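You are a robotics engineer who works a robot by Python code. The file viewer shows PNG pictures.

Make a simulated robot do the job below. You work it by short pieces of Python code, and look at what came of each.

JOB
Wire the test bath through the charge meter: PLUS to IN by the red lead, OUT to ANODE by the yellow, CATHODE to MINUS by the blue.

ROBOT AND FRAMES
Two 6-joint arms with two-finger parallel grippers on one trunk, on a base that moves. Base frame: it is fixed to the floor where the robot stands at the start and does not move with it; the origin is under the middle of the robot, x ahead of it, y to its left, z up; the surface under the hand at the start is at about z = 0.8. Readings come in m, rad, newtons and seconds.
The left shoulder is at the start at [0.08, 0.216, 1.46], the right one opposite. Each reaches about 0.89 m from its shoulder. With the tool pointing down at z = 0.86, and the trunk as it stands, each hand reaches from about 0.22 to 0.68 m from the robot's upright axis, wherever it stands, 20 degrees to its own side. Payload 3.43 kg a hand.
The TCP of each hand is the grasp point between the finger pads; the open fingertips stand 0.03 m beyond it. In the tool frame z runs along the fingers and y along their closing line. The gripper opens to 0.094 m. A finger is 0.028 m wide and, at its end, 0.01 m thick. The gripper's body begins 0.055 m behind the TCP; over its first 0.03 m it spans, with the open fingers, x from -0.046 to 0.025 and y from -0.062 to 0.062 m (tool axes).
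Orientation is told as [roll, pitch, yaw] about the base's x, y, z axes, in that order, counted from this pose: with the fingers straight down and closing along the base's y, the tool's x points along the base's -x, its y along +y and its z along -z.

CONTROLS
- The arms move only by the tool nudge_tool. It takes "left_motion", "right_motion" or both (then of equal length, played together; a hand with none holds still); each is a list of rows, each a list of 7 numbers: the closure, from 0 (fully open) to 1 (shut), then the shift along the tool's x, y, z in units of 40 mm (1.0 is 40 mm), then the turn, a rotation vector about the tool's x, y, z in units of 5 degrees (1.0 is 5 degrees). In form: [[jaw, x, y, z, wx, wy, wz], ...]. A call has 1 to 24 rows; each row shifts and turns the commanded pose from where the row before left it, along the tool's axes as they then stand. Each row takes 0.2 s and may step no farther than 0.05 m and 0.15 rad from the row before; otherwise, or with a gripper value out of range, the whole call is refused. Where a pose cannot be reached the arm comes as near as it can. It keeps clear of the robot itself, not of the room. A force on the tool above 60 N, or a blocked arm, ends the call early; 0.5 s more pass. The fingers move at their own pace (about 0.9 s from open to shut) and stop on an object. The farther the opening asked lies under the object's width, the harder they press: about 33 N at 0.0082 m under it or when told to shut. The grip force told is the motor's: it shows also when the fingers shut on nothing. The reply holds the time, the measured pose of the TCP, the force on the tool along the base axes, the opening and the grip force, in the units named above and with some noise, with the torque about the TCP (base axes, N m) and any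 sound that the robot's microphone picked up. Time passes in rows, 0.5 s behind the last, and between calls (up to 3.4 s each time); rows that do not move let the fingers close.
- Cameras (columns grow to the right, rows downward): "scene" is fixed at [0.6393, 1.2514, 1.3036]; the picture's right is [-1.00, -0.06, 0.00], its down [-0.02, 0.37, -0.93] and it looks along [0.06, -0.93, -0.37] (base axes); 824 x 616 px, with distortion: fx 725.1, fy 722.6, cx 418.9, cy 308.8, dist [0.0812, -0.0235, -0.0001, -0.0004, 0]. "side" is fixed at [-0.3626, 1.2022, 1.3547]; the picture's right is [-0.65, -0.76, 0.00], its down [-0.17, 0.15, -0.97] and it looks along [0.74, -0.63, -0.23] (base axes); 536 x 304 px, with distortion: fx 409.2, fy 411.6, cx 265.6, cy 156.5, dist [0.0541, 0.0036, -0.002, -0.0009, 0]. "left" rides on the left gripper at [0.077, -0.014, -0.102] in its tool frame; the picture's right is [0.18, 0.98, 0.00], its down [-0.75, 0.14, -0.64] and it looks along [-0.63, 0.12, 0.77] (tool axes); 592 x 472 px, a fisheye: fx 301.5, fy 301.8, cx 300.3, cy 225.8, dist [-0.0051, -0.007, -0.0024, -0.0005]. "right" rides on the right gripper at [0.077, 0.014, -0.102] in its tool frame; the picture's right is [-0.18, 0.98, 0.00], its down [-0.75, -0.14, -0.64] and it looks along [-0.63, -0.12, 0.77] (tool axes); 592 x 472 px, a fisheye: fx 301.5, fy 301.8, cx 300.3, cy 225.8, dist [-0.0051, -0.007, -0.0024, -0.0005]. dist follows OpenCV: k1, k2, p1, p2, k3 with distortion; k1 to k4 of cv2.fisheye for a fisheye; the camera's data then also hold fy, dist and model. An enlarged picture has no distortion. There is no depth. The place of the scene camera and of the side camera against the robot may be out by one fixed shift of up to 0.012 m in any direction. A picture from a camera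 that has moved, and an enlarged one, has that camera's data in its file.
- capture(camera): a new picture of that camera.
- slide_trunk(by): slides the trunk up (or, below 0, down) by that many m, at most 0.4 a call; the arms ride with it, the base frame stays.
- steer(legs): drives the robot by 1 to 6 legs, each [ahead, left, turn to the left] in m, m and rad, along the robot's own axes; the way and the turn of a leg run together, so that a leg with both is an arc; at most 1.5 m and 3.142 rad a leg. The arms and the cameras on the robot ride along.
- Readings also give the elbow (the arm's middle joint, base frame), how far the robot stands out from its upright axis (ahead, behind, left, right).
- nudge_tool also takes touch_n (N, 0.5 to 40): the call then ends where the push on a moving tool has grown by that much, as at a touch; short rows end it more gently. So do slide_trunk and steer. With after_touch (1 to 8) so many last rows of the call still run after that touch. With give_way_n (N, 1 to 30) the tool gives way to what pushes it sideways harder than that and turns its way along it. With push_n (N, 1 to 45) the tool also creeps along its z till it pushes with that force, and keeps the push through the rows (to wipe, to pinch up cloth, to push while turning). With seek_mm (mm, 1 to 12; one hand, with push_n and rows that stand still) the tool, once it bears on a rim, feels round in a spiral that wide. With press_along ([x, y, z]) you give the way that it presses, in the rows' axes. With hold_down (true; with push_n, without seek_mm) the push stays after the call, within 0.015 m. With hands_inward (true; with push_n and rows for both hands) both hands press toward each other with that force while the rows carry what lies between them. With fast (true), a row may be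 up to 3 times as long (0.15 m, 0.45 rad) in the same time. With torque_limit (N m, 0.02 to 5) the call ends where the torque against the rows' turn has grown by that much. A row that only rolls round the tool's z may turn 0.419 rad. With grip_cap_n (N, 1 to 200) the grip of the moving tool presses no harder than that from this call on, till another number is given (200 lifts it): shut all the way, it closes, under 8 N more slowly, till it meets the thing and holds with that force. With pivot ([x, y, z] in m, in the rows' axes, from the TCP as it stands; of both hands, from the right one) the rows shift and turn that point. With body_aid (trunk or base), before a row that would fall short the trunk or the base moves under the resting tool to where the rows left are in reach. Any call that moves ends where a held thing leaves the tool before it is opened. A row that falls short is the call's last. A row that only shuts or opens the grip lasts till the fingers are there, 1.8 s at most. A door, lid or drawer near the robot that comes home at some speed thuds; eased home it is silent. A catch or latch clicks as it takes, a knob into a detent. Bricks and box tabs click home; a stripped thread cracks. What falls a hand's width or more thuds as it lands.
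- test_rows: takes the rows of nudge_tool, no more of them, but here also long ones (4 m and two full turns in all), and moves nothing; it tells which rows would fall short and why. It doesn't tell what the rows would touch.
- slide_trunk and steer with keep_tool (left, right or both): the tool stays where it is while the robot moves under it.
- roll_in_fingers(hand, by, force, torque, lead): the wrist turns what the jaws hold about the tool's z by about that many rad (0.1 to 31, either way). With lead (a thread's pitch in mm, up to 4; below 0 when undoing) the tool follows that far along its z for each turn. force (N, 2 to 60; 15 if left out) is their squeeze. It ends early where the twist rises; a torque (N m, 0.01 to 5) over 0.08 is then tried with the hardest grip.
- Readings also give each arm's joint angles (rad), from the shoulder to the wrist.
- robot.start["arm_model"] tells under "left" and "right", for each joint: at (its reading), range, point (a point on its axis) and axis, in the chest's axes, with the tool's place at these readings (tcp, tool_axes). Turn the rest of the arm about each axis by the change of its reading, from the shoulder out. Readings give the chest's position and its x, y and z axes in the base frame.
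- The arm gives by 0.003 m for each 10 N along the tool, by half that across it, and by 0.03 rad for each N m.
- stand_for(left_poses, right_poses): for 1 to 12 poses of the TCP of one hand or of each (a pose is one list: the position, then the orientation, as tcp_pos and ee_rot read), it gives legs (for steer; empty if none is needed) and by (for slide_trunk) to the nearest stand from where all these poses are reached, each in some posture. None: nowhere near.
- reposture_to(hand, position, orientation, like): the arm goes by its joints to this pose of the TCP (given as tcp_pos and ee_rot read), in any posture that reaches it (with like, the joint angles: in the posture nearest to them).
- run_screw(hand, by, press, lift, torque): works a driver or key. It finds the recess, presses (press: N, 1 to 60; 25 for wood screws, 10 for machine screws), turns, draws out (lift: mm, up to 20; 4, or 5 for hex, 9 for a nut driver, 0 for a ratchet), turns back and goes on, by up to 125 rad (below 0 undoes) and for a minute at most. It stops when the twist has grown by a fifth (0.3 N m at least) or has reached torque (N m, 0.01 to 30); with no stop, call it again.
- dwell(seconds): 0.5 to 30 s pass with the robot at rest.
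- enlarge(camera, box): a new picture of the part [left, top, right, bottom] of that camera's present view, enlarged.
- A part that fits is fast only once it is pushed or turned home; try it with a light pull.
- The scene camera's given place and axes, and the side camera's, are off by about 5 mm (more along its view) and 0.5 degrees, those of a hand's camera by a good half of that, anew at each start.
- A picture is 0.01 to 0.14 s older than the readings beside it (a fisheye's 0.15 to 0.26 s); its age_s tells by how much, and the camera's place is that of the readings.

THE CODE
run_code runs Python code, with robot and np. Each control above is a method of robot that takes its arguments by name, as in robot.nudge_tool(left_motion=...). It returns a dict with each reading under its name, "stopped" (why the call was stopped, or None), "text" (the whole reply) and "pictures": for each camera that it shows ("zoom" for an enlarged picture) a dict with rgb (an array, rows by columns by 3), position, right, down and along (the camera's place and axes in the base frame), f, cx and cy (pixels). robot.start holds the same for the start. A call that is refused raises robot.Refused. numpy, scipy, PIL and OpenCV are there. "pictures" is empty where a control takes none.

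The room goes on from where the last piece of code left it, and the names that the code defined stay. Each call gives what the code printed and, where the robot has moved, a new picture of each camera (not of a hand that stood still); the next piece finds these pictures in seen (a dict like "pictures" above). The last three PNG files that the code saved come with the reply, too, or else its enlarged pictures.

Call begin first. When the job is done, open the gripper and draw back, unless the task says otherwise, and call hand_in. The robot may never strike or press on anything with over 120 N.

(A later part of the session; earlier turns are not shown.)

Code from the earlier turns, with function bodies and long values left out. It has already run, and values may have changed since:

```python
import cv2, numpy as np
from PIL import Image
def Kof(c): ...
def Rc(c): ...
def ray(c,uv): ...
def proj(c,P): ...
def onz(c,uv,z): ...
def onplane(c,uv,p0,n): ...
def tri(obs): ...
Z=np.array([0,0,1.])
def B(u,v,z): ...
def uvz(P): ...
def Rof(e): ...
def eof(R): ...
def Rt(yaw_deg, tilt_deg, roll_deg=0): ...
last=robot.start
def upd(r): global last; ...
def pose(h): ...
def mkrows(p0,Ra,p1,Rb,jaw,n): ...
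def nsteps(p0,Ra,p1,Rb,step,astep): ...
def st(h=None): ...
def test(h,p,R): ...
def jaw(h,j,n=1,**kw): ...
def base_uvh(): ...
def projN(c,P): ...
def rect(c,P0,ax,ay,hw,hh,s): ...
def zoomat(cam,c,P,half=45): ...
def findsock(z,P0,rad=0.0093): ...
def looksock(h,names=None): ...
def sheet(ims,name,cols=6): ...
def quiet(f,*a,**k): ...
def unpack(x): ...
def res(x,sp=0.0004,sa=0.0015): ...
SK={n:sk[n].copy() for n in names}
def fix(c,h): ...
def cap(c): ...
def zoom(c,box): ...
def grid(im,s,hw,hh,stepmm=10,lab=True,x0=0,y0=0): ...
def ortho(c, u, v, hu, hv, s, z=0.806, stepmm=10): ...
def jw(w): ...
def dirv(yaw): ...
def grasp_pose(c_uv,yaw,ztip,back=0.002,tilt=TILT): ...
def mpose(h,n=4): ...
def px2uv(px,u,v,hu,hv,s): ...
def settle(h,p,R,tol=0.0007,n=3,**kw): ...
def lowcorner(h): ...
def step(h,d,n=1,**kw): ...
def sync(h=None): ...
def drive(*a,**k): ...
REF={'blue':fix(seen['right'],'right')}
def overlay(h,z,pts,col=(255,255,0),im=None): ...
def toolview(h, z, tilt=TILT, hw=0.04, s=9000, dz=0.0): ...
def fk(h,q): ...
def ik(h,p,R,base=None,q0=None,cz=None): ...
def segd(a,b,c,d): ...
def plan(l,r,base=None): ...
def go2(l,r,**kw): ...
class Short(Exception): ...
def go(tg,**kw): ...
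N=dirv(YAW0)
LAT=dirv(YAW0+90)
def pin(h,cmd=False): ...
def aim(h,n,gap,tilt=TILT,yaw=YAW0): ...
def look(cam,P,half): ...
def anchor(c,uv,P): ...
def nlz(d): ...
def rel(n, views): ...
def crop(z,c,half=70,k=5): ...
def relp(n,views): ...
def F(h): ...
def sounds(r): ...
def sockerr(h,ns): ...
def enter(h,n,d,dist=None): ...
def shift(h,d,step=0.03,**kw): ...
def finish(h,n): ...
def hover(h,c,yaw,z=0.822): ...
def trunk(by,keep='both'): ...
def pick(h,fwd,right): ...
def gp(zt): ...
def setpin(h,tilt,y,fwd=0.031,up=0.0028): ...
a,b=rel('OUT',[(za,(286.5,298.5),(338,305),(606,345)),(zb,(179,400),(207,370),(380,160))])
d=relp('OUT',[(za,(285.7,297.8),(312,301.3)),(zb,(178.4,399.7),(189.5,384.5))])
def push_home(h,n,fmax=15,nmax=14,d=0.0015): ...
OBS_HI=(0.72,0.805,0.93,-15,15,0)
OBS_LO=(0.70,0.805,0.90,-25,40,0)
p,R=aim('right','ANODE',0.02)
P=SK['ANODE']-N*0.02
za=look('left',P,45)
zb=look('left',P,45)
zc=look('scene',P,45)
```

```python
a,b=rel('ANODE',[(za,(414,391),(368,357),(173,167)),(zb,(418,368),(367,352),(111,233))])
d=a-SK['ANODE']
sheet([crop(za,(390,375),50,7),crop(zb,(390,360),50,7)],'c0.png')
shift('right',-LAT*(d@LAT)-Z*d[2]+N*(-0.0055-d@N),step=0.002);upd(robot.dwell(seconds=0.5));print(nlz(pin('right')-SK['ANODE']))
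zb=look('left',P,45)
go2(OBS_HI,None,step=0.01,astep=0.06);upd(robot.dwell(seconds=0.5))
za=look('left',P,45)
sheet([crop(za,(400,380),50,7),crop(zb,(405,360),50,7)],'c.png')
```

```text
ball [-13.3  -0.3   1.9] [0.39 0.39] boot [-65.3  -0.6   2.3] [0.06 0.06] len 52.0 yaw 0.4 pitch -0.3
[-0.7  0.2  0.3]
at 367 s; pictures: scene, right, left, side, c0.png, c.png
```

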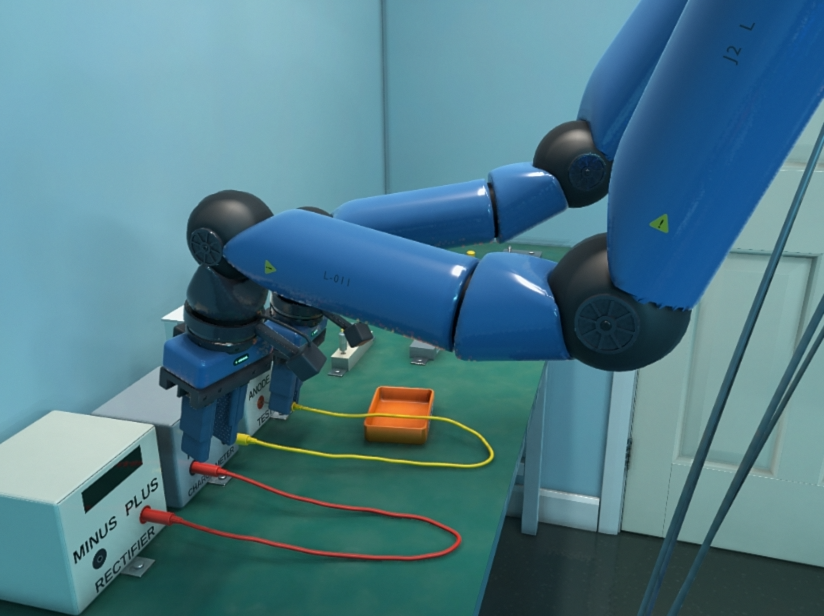

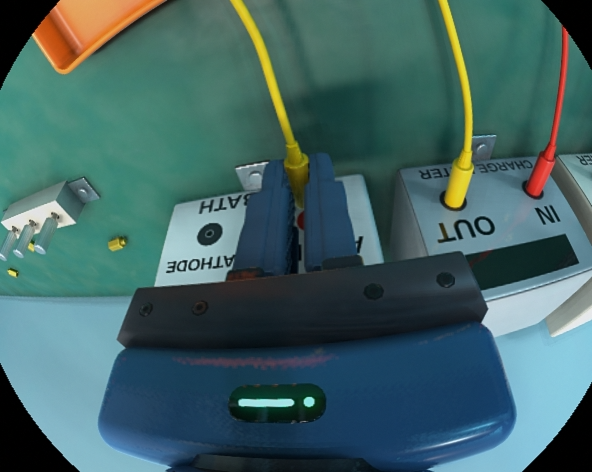

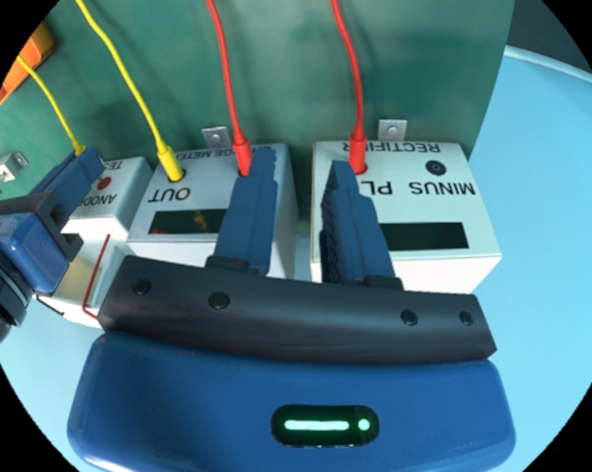

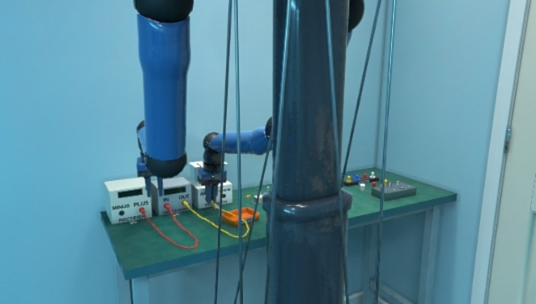

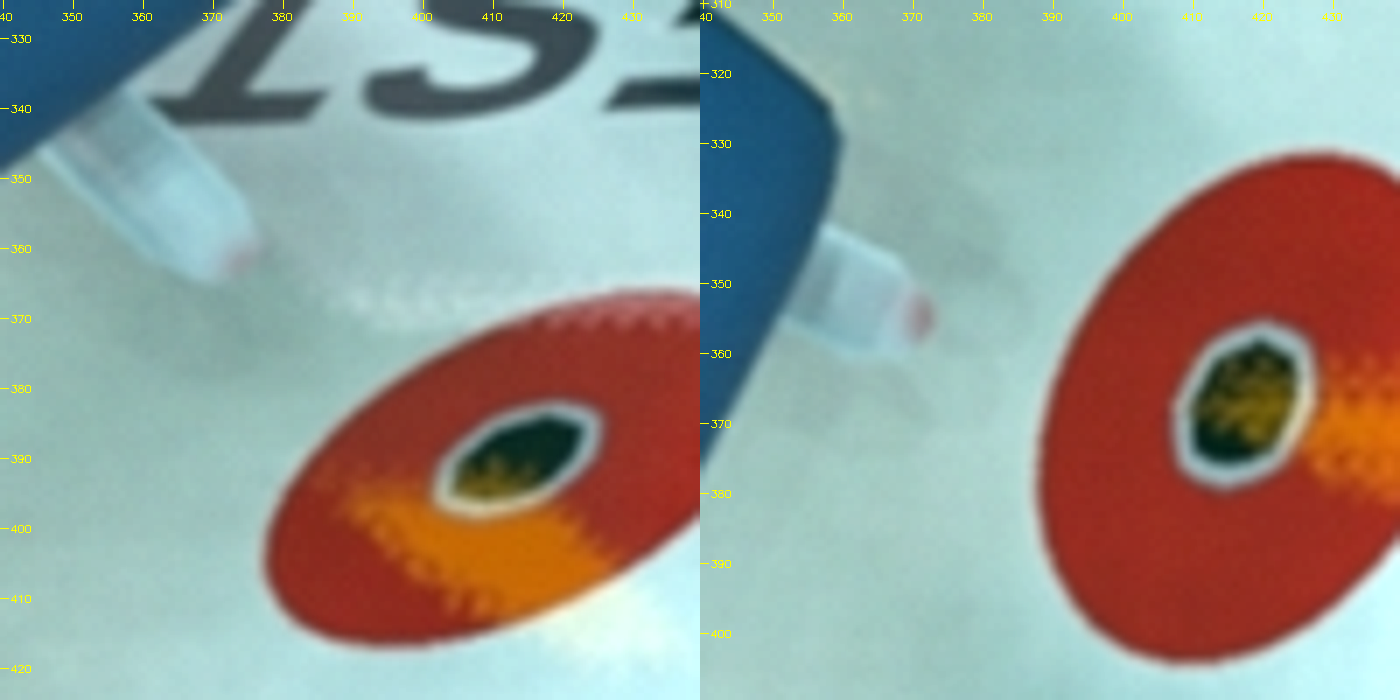

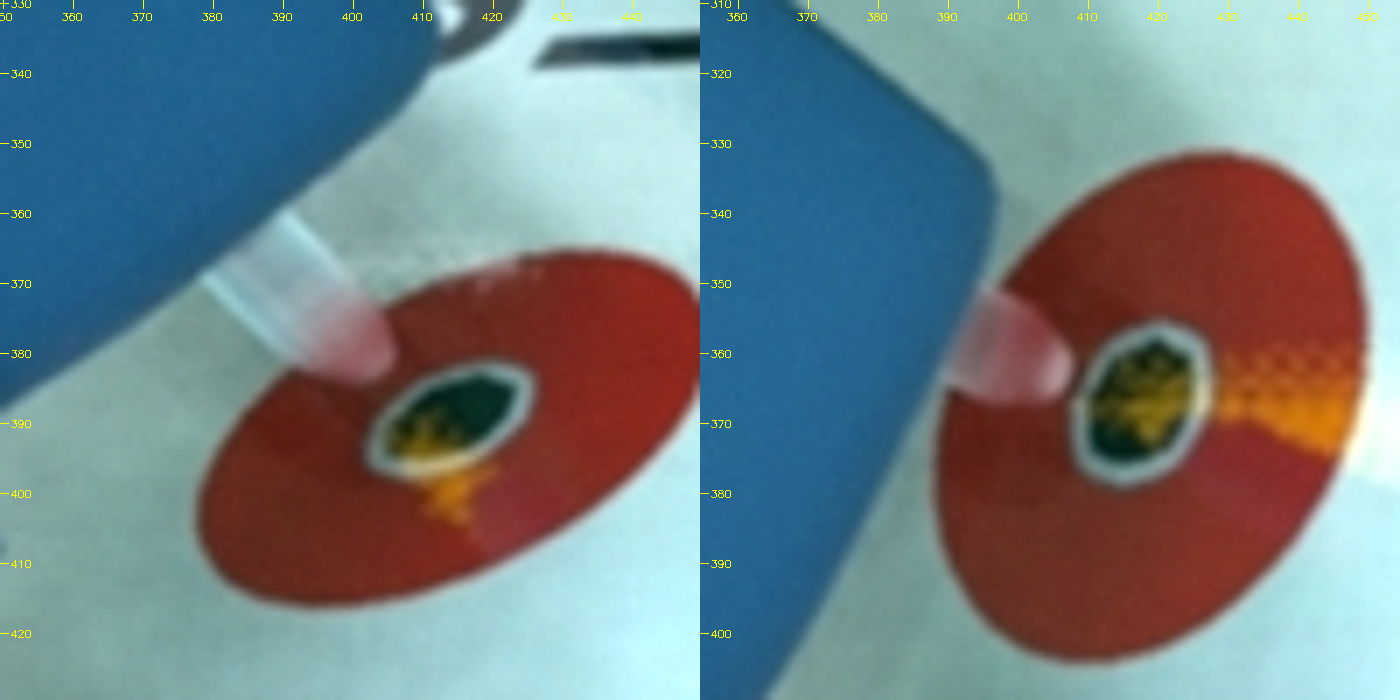

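```python
d=relp('ANODE',[(za,(414,389.7),(398.5,377)),(zb,(417.7,367.3),(400.5,360))])
if abs(d@LAT)<0.002 and abs(d[2])<0.002:
    enter('right','ANODE',d)
    if (pin('right')-SK['ANODE'])@N>0.005: print(push_home('right','ANODE'))
za=look('left',P,45)
```

```text
ball [-4.5 -0.4  0.2] [0.17 0.17]
[ 1.8 -0.  -2.3] [-0.8 -0.9  0.3] [0.01, 0.01, -0.04] []
[ 5.   2.2 -2. ] [ 0.3  0.8 -0.2] [0.03, 0.03, -0.01] []
[ 5.9  1.  -2. ] [-2.3 -0.6  4.1] [-0.05, -0.06, -0.01] []
[ 7.1  0.1 -1.1] [-3.2  0.4  2.9] [0.03, -0.06, 0.01] []
[10.4 -0.  -0.7] [-3.8  0.4  3.7] [-0.01, -0.03, -0.01] 0.0107 []
[10.4  0.  -0.7] [-3.3  1.1  1.3] [0.04, 0.03, 0.06] 0.0107 []
[ 9.9  0.6 -0.2] [-5.  -0.2  1.9] [0.07, 0.04, 0.02] 0.0107 []
[11.7  2.2 -0.4] [-7.8  1.3  4.2] [0.01, 0.06, 0.04] 0.0107 []
[11.8  2.3 -0.4] [-9.  -0.1  4.3] [0.01, 0.12, 0.0] 0.0107 []
[12.4  0.7 -0.9] [-10.1   0.3   5.2] [0.04, 0.15, 0.05] 0.0107 []
[15.4  1.4 -1.6] [-9.3  0.6  6.1] [0.02, 0.07, 0.02] 0.0107 ['heard: snap']
[16.6  0.6 -0.8] [-10.   -0.5   4.3] [-0.02, 0.17, 0.0] 0.0107 []
[16.6  0.6 -0.8] [-11.8  -1.2   4.3] [-0.02, 0.14, -0.06] 0.0107 []
[16.6  0.7 -0.8] [-14.5  -1.6   9.8] [-0.05, 0.1, -0.05] 0.0107 []
True
at 377 s; pictures: scene, right, side, 666_zoom.png
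```

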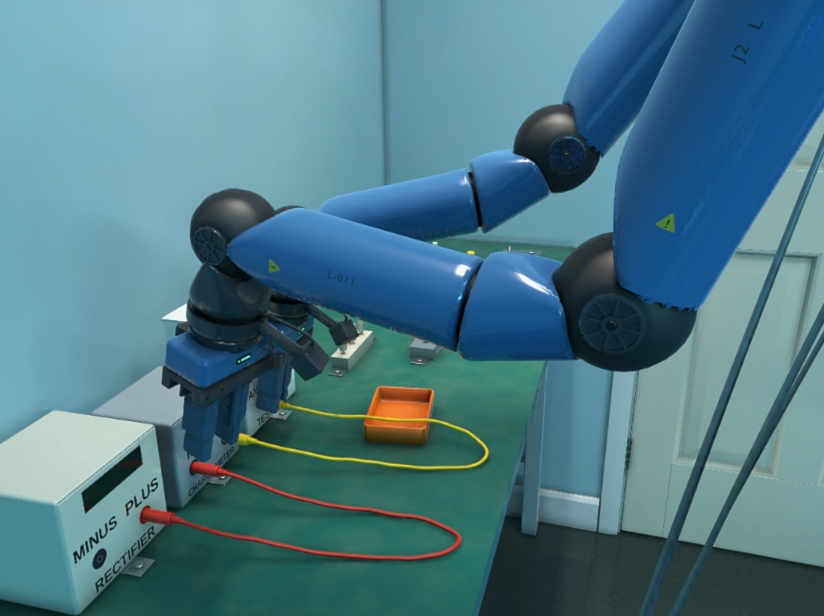

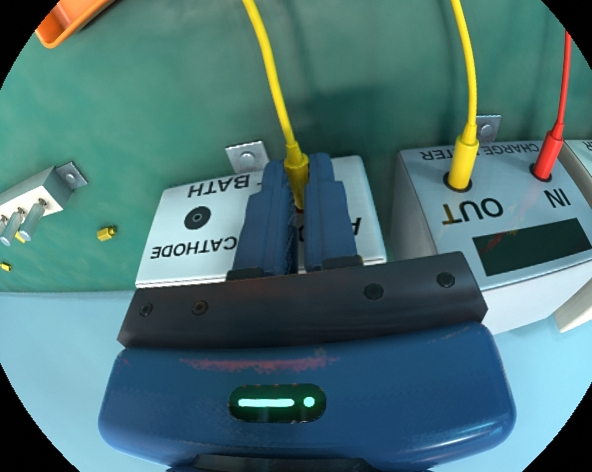

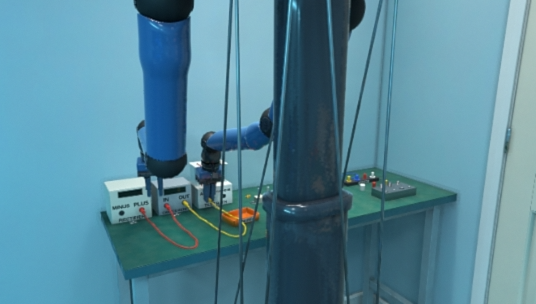

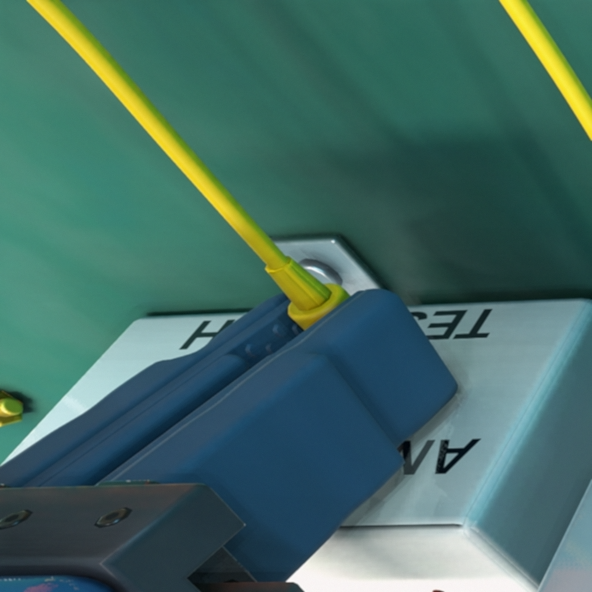

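```python
quiet(finish,'right','ANODE');print(F('right'),last['right_width'])
za=look('left',SK['ANODE']+LAT*0.04-N*0.02,60)
go2((0.66,0.80,1.02,0,20,0),(0.66,0.52,1.02,0,20,0),step=0.02)
drive(0.18,0.12,0);st()
go2(None,(0.76,-0.03,1.02,0,10,0),step=0.02);upd(robot.dwell(seconds=0.5))
jaw('right',0.0)
cr=cap('right')
Image.fromarray(ortho(cr,0.76,-0.02,0.20,0.30,2200,stepmm=20)).save('o1.png')
Image.fromarray(ortho(REF['blue'],0.76,-0.02,0.20,0.30,2200,stepmm=20)).save('o3.png')
Image.fromarray(za['rgb']).save('z.png')
```

```text
[-1.3 -0.5  0. ] 0.0256
left uvz [0.6815 0.2715 1.0191] rpy [  0.1 -20.1   0.3] F [1.5, -1.1, -0.6] w 0.026 g 0.1 q [-0.176, 0.052, 0.0, 1.995, -0.063, -1.7, 0.162] elb [0.32 0.32 1.1 ]
right uvz [ 0.6833 -0.008   1.022 ] rpy [ -0.3 -20.    0.3] F [0.4, 0.1, -0.4] w 0.0256 g 0.0 q [-0.25, 0.077, 0.0, 1.974, -0.091, -1.71, 0.22] elb [ 0.32 -0.08  1.1 ]
base uv [0.1811 0.1173] hd 0.1 chest z 1.4591 out [0.526, 0.392, 0.371, 0.369] t 392.9
at 396 s; pictures: scene, right, left, side, o1.png, o3.png, z.png
```

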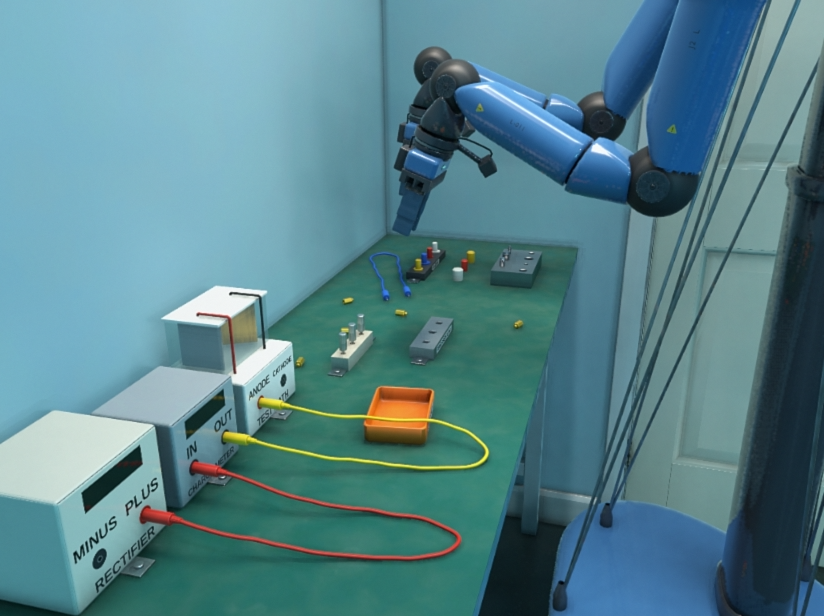

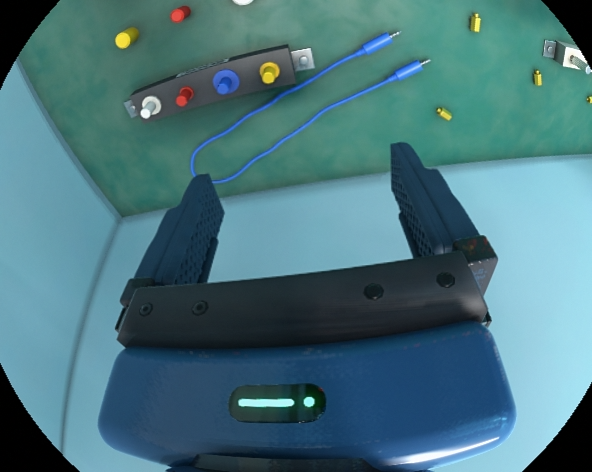

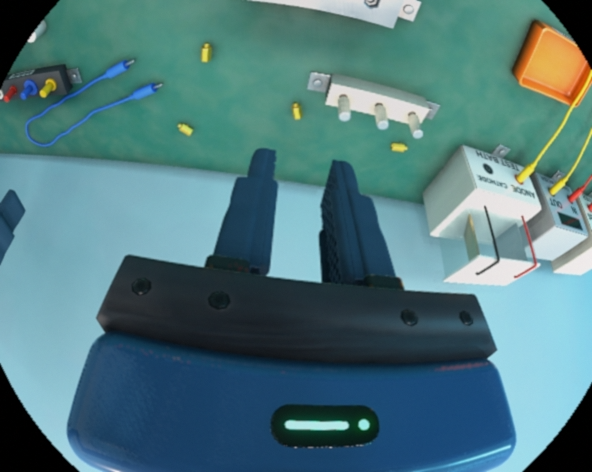

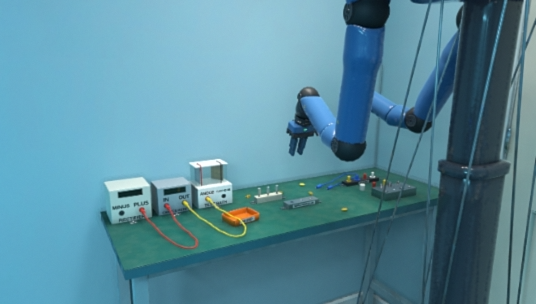

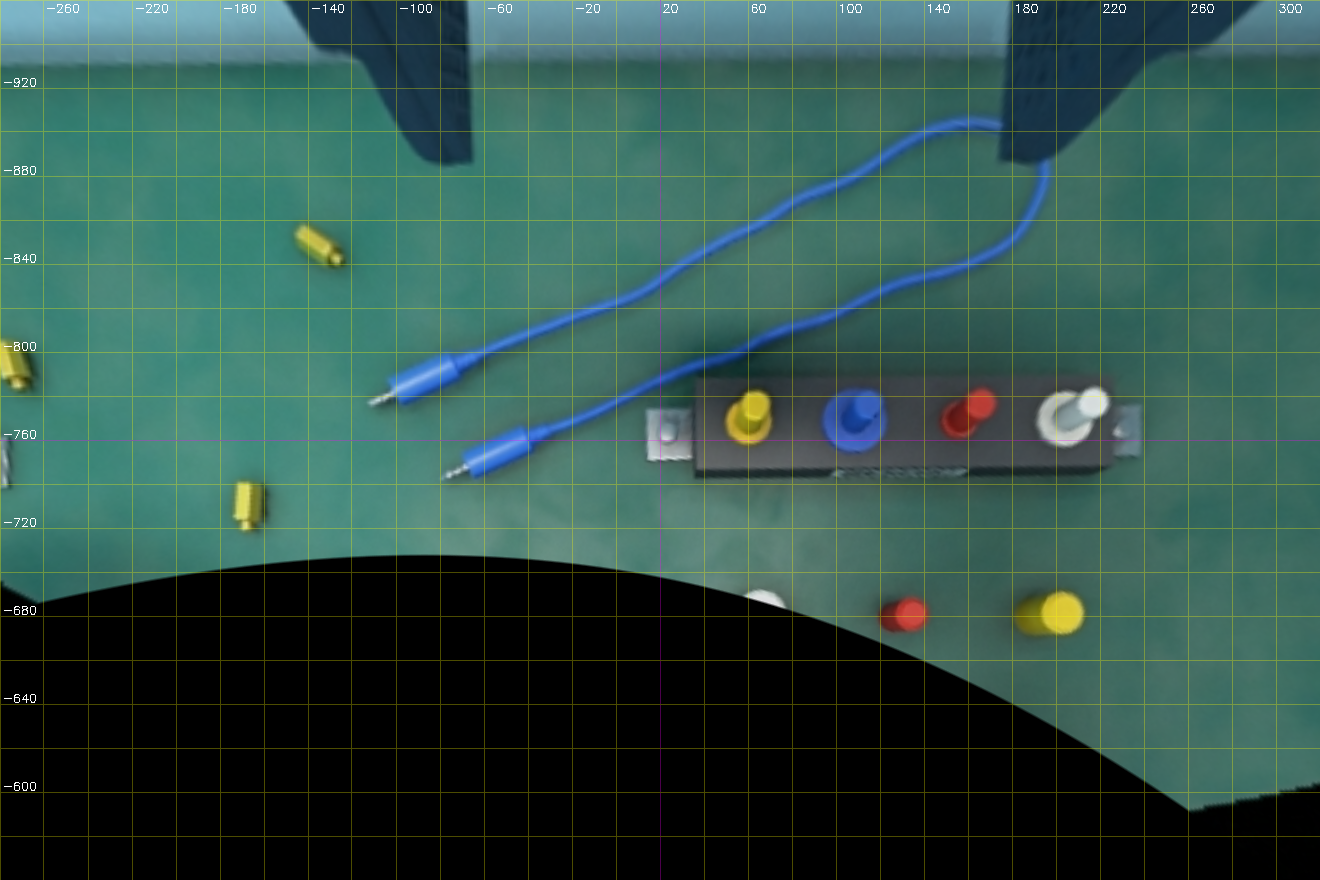

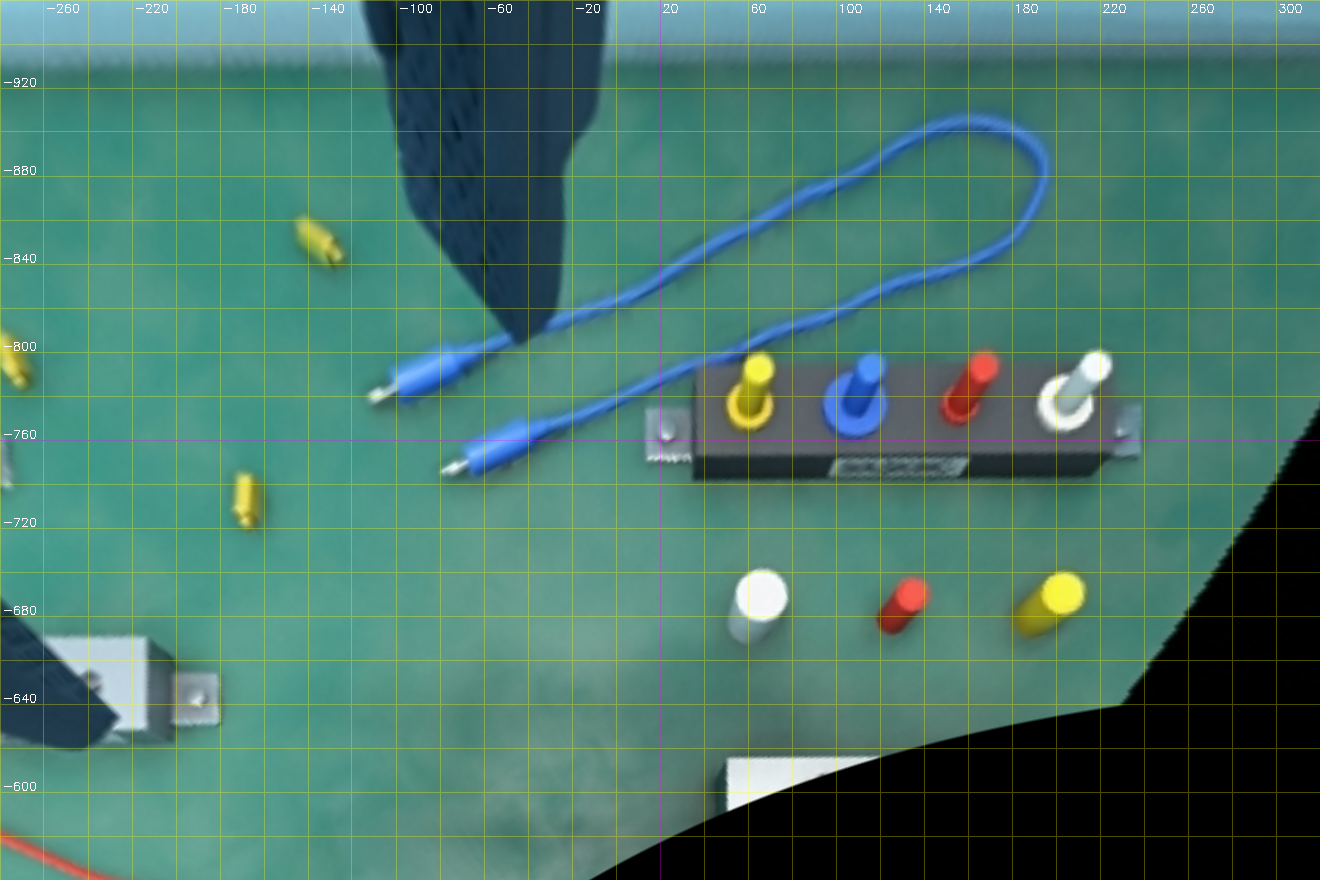

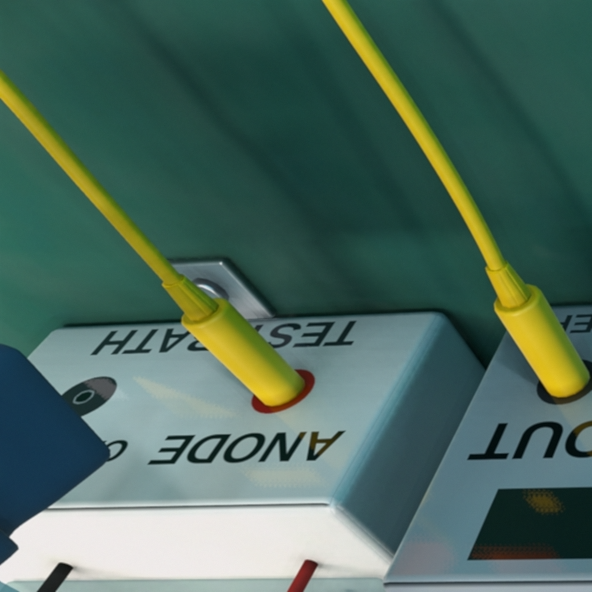

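```python
go2((0.62,0.36,1.0,20,25,0),(0.76,-0.03,1.0,30,12,0),step=0.02)
trunk(-0.045);st()
Lw=(0.62,0.36,1.0,20,25,0)
plan(Lw,(0.79,0.08,0.833,115,12,0))
for r in [(0.81,0.02,0.92,110,15,-5),(0.82,-0.07,0.98,95,15,-10),(0.83,-0.14,1.02,80,18,-12)]:
    plan((0.758,0.047,0.833,115,12,0),r)
jaw('right',jw(0.026))
go2(None,(0.79,0.075,0.95,115,12,0),step=0.02);upd(robot.dwell(seconds=0.5));st()
cr=cap('right');zr=zoomat('right',cr,B(0.77,0.07,0.806),75)
Image.fromarray(ortho(zr,0.77,0.07,0.06,0.06,7000,z=0.807)).save('o2.png')
```

```text
left uvz [0.621  0.3592 0.9998] rpy [ -0.1 -25.   19.8] F [-0.2, 0.3, 0.6] w 0.026 g 0.1 q [-0.014, -0.134, 0.0, 2.255, -0.152, -1.707, 0.307] elb [0.25 0.33 1.05]
right uvz [ 0.7598 -0.0294  0.9995] rpy [ -0.1 -11.9  30. ] F [0.3, -0.1, 0.4] w 0.0935 g 0.0 q [-0.099, 0.367, 0.0, 1.672, 0.087, -1.847, -0.391] elb [ 0.42 -0.08  1.09]
base uv [0.1811 0.1172] hd 0.1 chest z 1.4169 out [0.624, 0.392, 0.371, 0.369] t 399.3
left q[-0.01 -0.14 -0.    2.25 -0.15 -1.7   0.31] margin 0.31 err 0.000 | right q[-0.25  0.81  0.    0.35  0.22 -1.21 -1.84] margin 0.32 err 0.000 gap 0.229
left q[-0.56  0.9  -0.    0.22 -0.12 -1.24  2.61] margin 0.18 err 0.030 | right q[-0.11  0.6   0.    1.02  0.27 -1.59 -1.79] margin 0.41 err 0.000 gap -0.028
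left q[-0.56  0.9  -0.    0.22 -0.12 -1.24  2.61] margin 0.18 err 0.030 | right q[ 0.05  0.52  0.    1.33  0.28 -1.71 -1.63] margin 0.30 err 0.000 gap 0.002
left q[-0.56  0.9  -0.    0.22 -0.12 -1.24  2.61] margin 0.18 err 0.030 | right q[ 0.18  0.54 -0.    1.42  0.31 -1.73 -1.46] margin 0.27 err 0.000 gap 0.080
left uvz [0.6212 0.3576 1.0007] rpy [ -0.1 -25.   19.8] F [-0.1, 0.0, -0.3] w 0.026 g 0.1 q [-0.014, -0.134, 0.0, 2.255, -0.152, -1.707, 0.307] elb [0.25 0.33 1.05]
right uvz [0.7908 0.074  0.9507] rpy [  0.  -11.9 115.1] F [-0.6, 0.0, 0.7] w 0.0256 g 0.1 q [-0.239, 0.632, 0.0, 1.073, 0.206, -1.744, -1.74] elb [ 0.5  -0.04  1.15]
base uv [0.181  0.1172] hd 0.1 chest z 1.4169 out [0.678, 0.392, 0.371, 0.369] t 404.5
at 405 s; pictures: scene, right, left, side, o2.png
```

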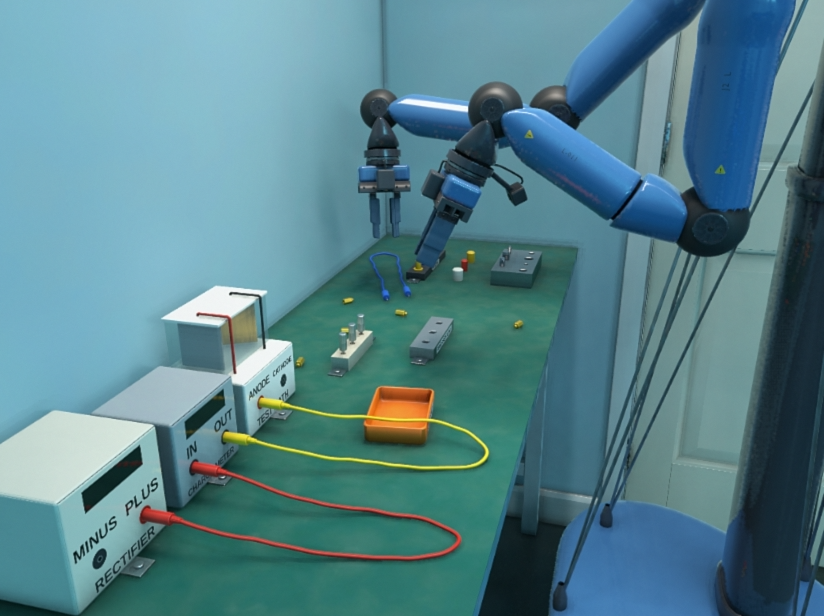

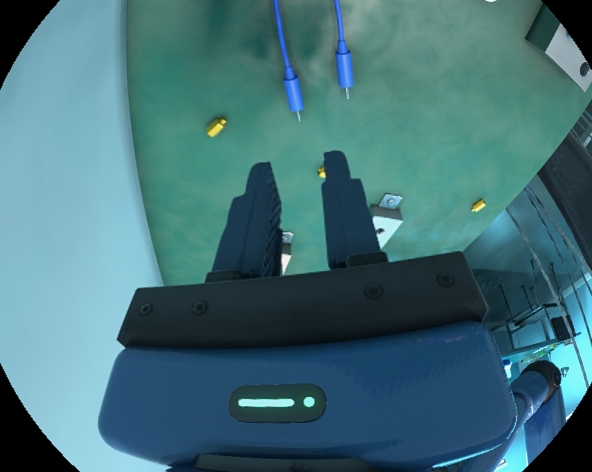

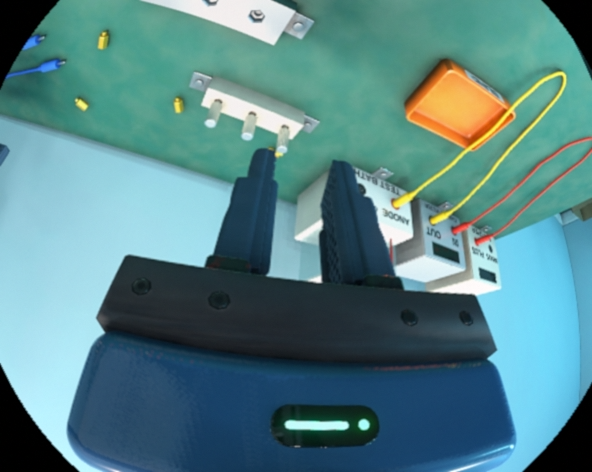

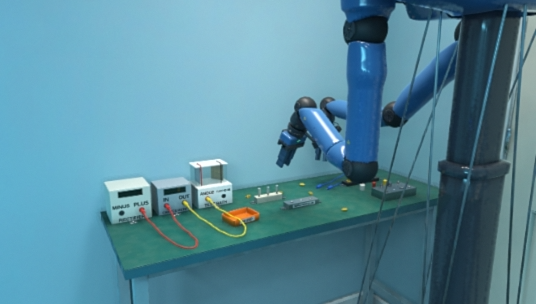

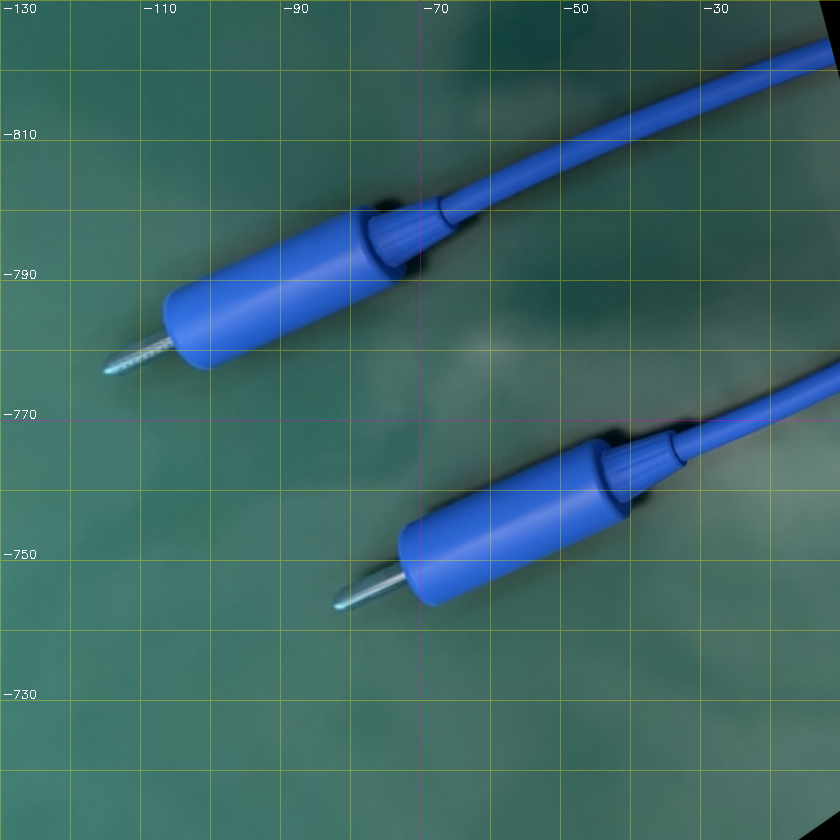

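```python
go2((0.64,0.36,0.98,20,25,0),(0.79,0.075,0.92,115,12,0),step=0.02)
trunk(-0.06);st()
plan((0.758,0.047,0.833,115,12,0),(0.83,-0.14,1.02,80,18,-12))
z=hover('right',(0.7889,0.0892),114.5)
```

```text
left uvz [0.6403 0.3606 0.9812] rpy [  0.2 -25.   20.4] F [0.0, -0.2, 1.0] w 0.026 g 0.1 q [-0.01, -0.021, 0.0, 2.283, -0.157, -1.848, 0.29] elb [0.29 0.33 0.99]
right uvz [0.7904 0.0718 0.9213] rpy [  0.  -11.9 115.1] F [0.2, 0.4, 0.2] w 0.0256 g 0.1 q [-0.236, 0.639, 0.0, 1.155, 0.209, -1.831, -1.724] elb [ 0.5  -0.04  1.09]
base uv [0.1811 0.1172] hd 0.1 chest z 1.3562 out [0.678, 0.392, 0.371, 0.369] t 407.5
left q[-0.56  0.98  0.    0.22 -0.11 -1.37  2.6 ] margin 0.18 err 0.004 | right q[ 0.18  0.6   0.    1.52  0.33 -1.88 -1.41] margin 0.12 err 0.000 gap 0.080
right uvz [0.7917 0.0812 0.8509] rpy [  0.1 -11.9 114.8] F [-0.3, 0.0, -0.2] w 0.0256 g 0.0 q [-0.251, 0.646, 0.0, 0.923, 0.204, -1.606, -1.745] elb [ 0.5  -0.03  1.09]
at 412 s; pictures: scene, right, left, side, o2.png
```

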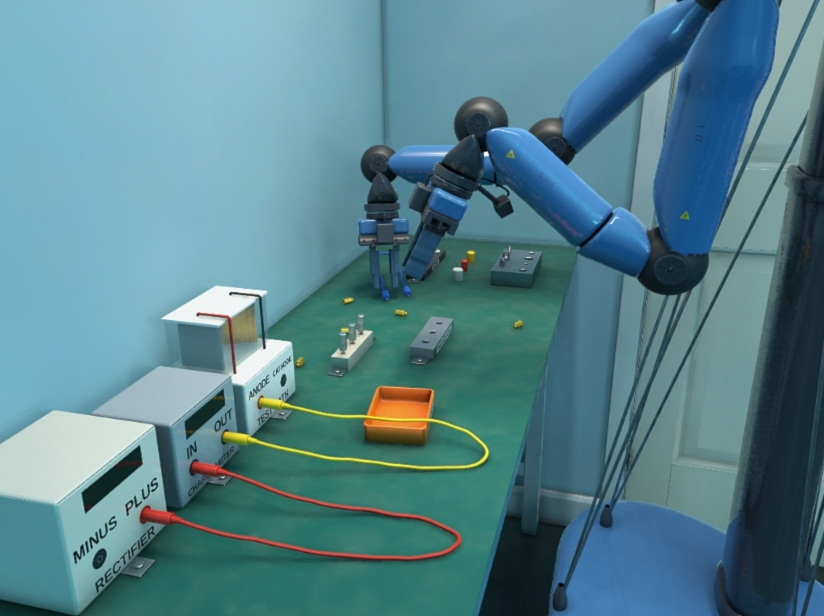

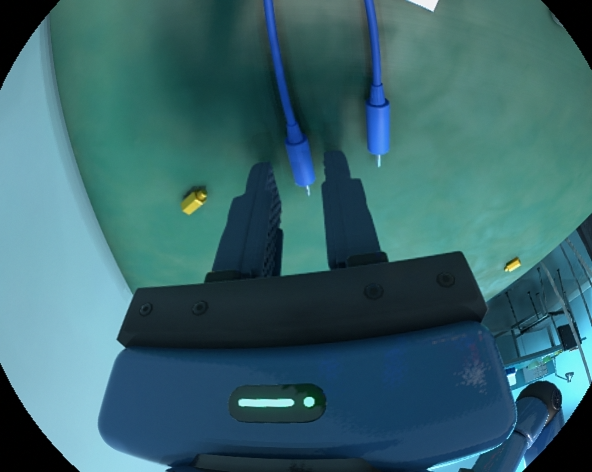

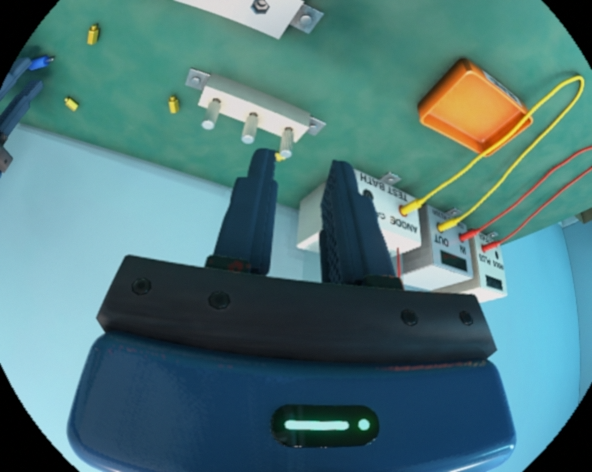

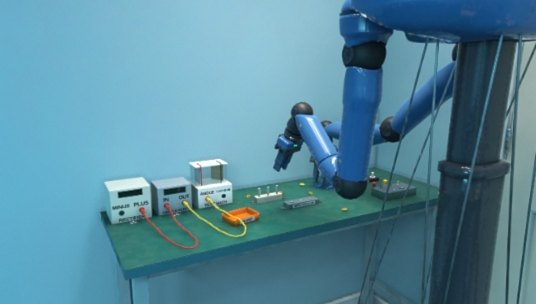

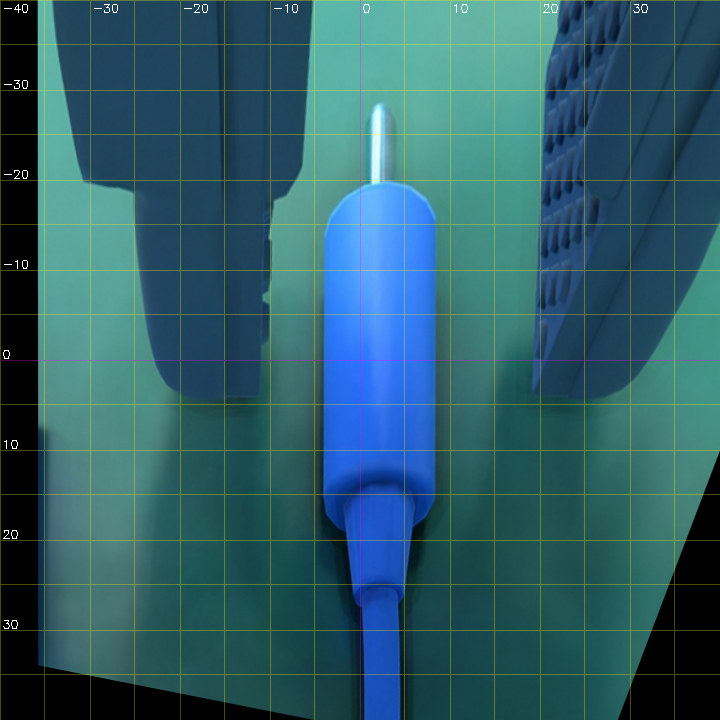

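```python
if pick('right',0.0005,-0.0005):
    for r in [(0.805,0.04,0.91,112,14,-4),(0.82,-0.05,0.98,98,15,-9),(0.825,-0.12,1.02,82,18,-12)]:
        rr=go2(None,r,step=0.008,astep=0.04)
        if rr['stopped']: break
    st()
    zoom('scene',[320,180,500,315])
    for base in [(0.19,0.10,-15),(0.19,0.10,-22)]: plan((0.758,0.047,0.833,115,12,0),(0.825,-0.12,1.02,82,18,-12),base)
```

```text
STOP: stopped in row 20 (right hand): the force on the tool changed by as much as was asked; the commanded pose now lies on the row's line, as far along as the tool got
low [0.7915 0.077  0.7994] [-0.3 -0.3  1.1]
right uvz [0.7897 0.0818 0.8493] rpy [  0.  -11.9 114.8] F [0.2, 0.8, 0.2] w 0.0108 g 32.4 q [-0.253, 0.641, 0.0, 0.929, 0.204, -1.606, -1.745] elb [ 0.5  -0.03  1.09]
left uvz [0.6403 0.3604 0.9811] rpy [  0.2 -25.   20.4] F [-1.0, 0.3, 0.5] w 0.026 g 0.0 q [-0.01, -0.023, 0.0, 2.283, -0.157, -1.848, 0.29] elb [0.29 0.33 0.99]
right uvz [ 0.825  -0.1233  1.0209] rpy [-12.  -18.   81.6] F [-0.2, 0.2, 1.3] w 0.0108 g 33.1 q [0.157, 0.581, 0.0, 1.55, 0.328, -1.897, -1.403] elb [ 0.49 -0.13  1.08]
base uv [0.1811 0.1172] hd 0.1 chest z 1.3562 out [0.68, 0.392, 0.371, 0.369] t 428.3
left q[-0.29  0.53 -0.    1.07 -0.12 -1.77  2.55] margin 0.23 err 0.000 | right q[-0.18  0.71  0.    1.32  0.3  -1.78 -1.38] margin 0.23 err 0.000 gap 0.065
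left q[-0.16  0.43 -0.    1.23 -0.12 -1.83  2.53] margin 0.18 err 0.000 | right q[-0.31  0.79 -0.    1.16  0.3  -1.7  -1.4 ] margin 0.30 err 0.000 gap 0.065
at 428 s; pictures: scene, right, side, 710_zoom.png, 715_zoom.png, 719_zoom.png
```

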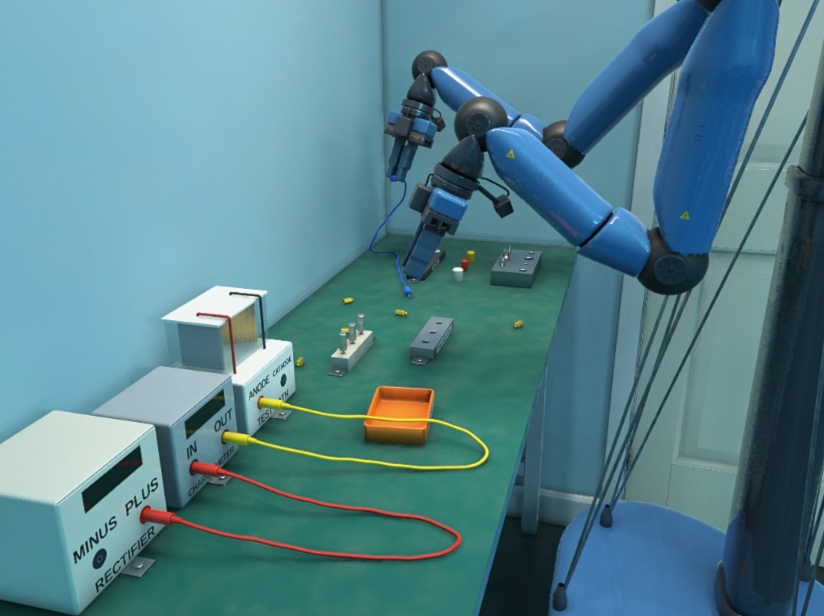

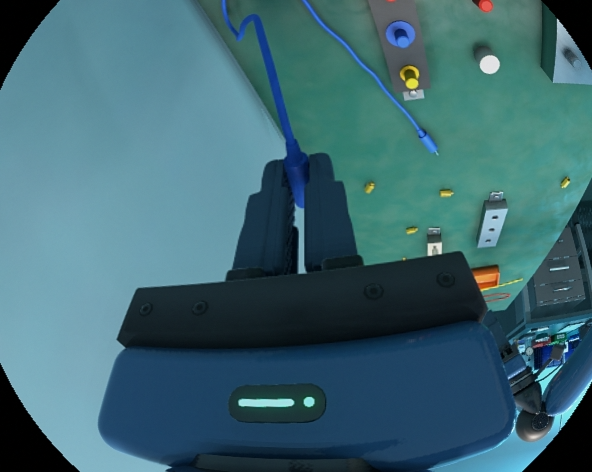

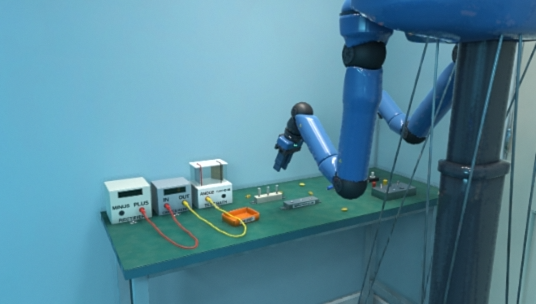

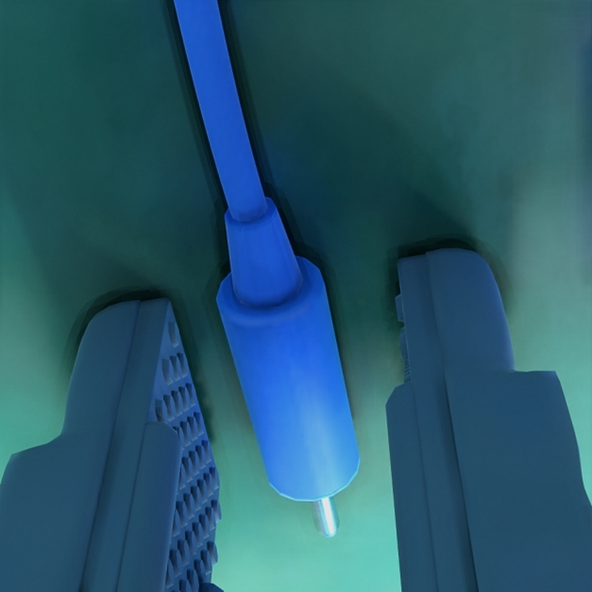

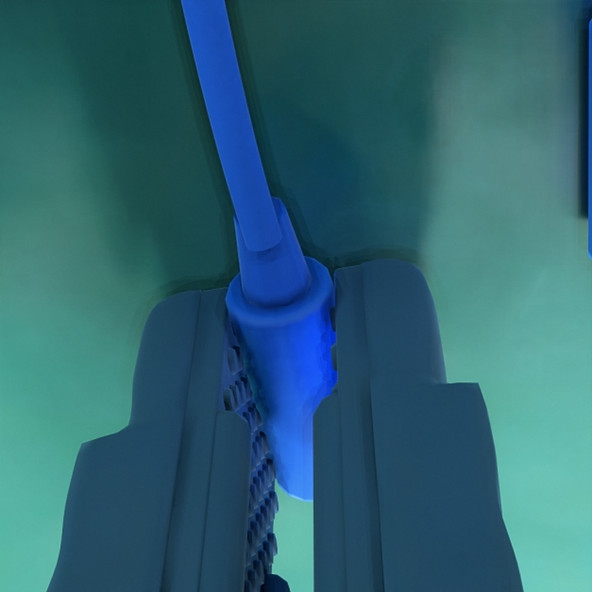

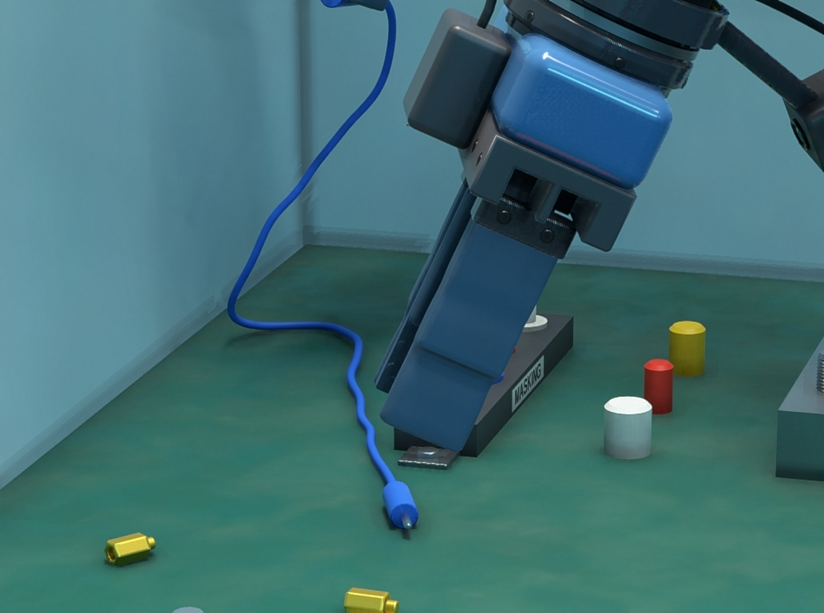

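```python
drive(0.185,0.105,-15,keep_tool='right');st()
plan((0.73,0.12,0.93,70,12,0),(0.825,-0.12,1.02,82,18,-12));plan((0.757,0.05,0.90,114.7,12,0),(0.825,-0.12,1.02,82,18,-12))
go2((0.73,0.13,0.92,65,14,0),None,step=0.015)
go2((0.757,0.05,0.885,114.7,12,0),None,step=0.012);st()
z=hover('left',(0.7554,0.0564),114.7)
```

```text
left uvz [0.6919 0.2196 0.9802] rpy [  0.2 -24.8   5. ] F [-0.4, 0.5, 0.5] w 0.026 g 0.0 q [-0.01, -0.023, 0.0, 2.283, -0.157, -1.848, 0.29] elb [0.35 0.28 0.99]
right uvz [ 0.8246 -0.1241  1.021 ] rpy [-12.  -17.9  81.2] F [-0.7, 0.0, 0.4] w 0.0108 g 32.8 q [-0.166, 0.721, 0.0, 1.295, 0.3, -1.77, -1.386] elb [ 0.47 -0.15  1.11]
base uv [0.1825 0.1095] hd -15.3 chest z 1.3565 out [0.718, 0.387, 0.348, 0.344] t 432.3
left q[-0.23  0.33 -0.    1.69 -0.23 -2.04  1.62] margin -0.03 err 0.000 | right q[-0.17  0.73  0.    1.27  0.3  -1.76 -1.4 ] margin 0.25 err 0.000 gap 0.121
left q[-0.29  0.55 -0.    1.24 -0.12 -1.96  2.52] margin 0.04 err 0.000 | right q[-0.17  0.73  0.    1.27  0.3  -1.76 -1.4 ] margin 0.25 err 0.000 gap 0.035
left uvz [0.7564 0.0481 0.8853] rpy [ -0.1 -12.  114.9] F [1.0, 0.3, 0.3] w 0.026 g 0.1 q [-0.29, 0.539, 0.0, 1.216, -0.126, -1.927, 2.525] elb [0.5  0.18 1.07]
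right uvz [ 0.8248 -0.1243  1.0207] rpy [-12.  -17.9  81.2] F [-0.2, -0.1, -0.5] w 0.0108 g 32.9 q [-0.166, 0.721, 0.0, 1.295, 0.3, -1.77, -1.386] elb [ 0.47 -0.15  1.11]
base uv [0.1825 0.1095] hd -15.3 chest z 1.3565 out [0.718, 0.387, 0.348, 0.344] t 437.3
left uvz [0.7581 0.0478 0.8525] rpy [ -0.1 -12.  114.8] F [0.6, -0.7, 0.0] w 0.026 g 0.1 q [-0.29, 0.541, 0.0, 1.107, -0.12, -1.82, 2.538] elb [0.51 0.18 1.06]
at 440 s; pictures: scene, left, side, o2.png
```

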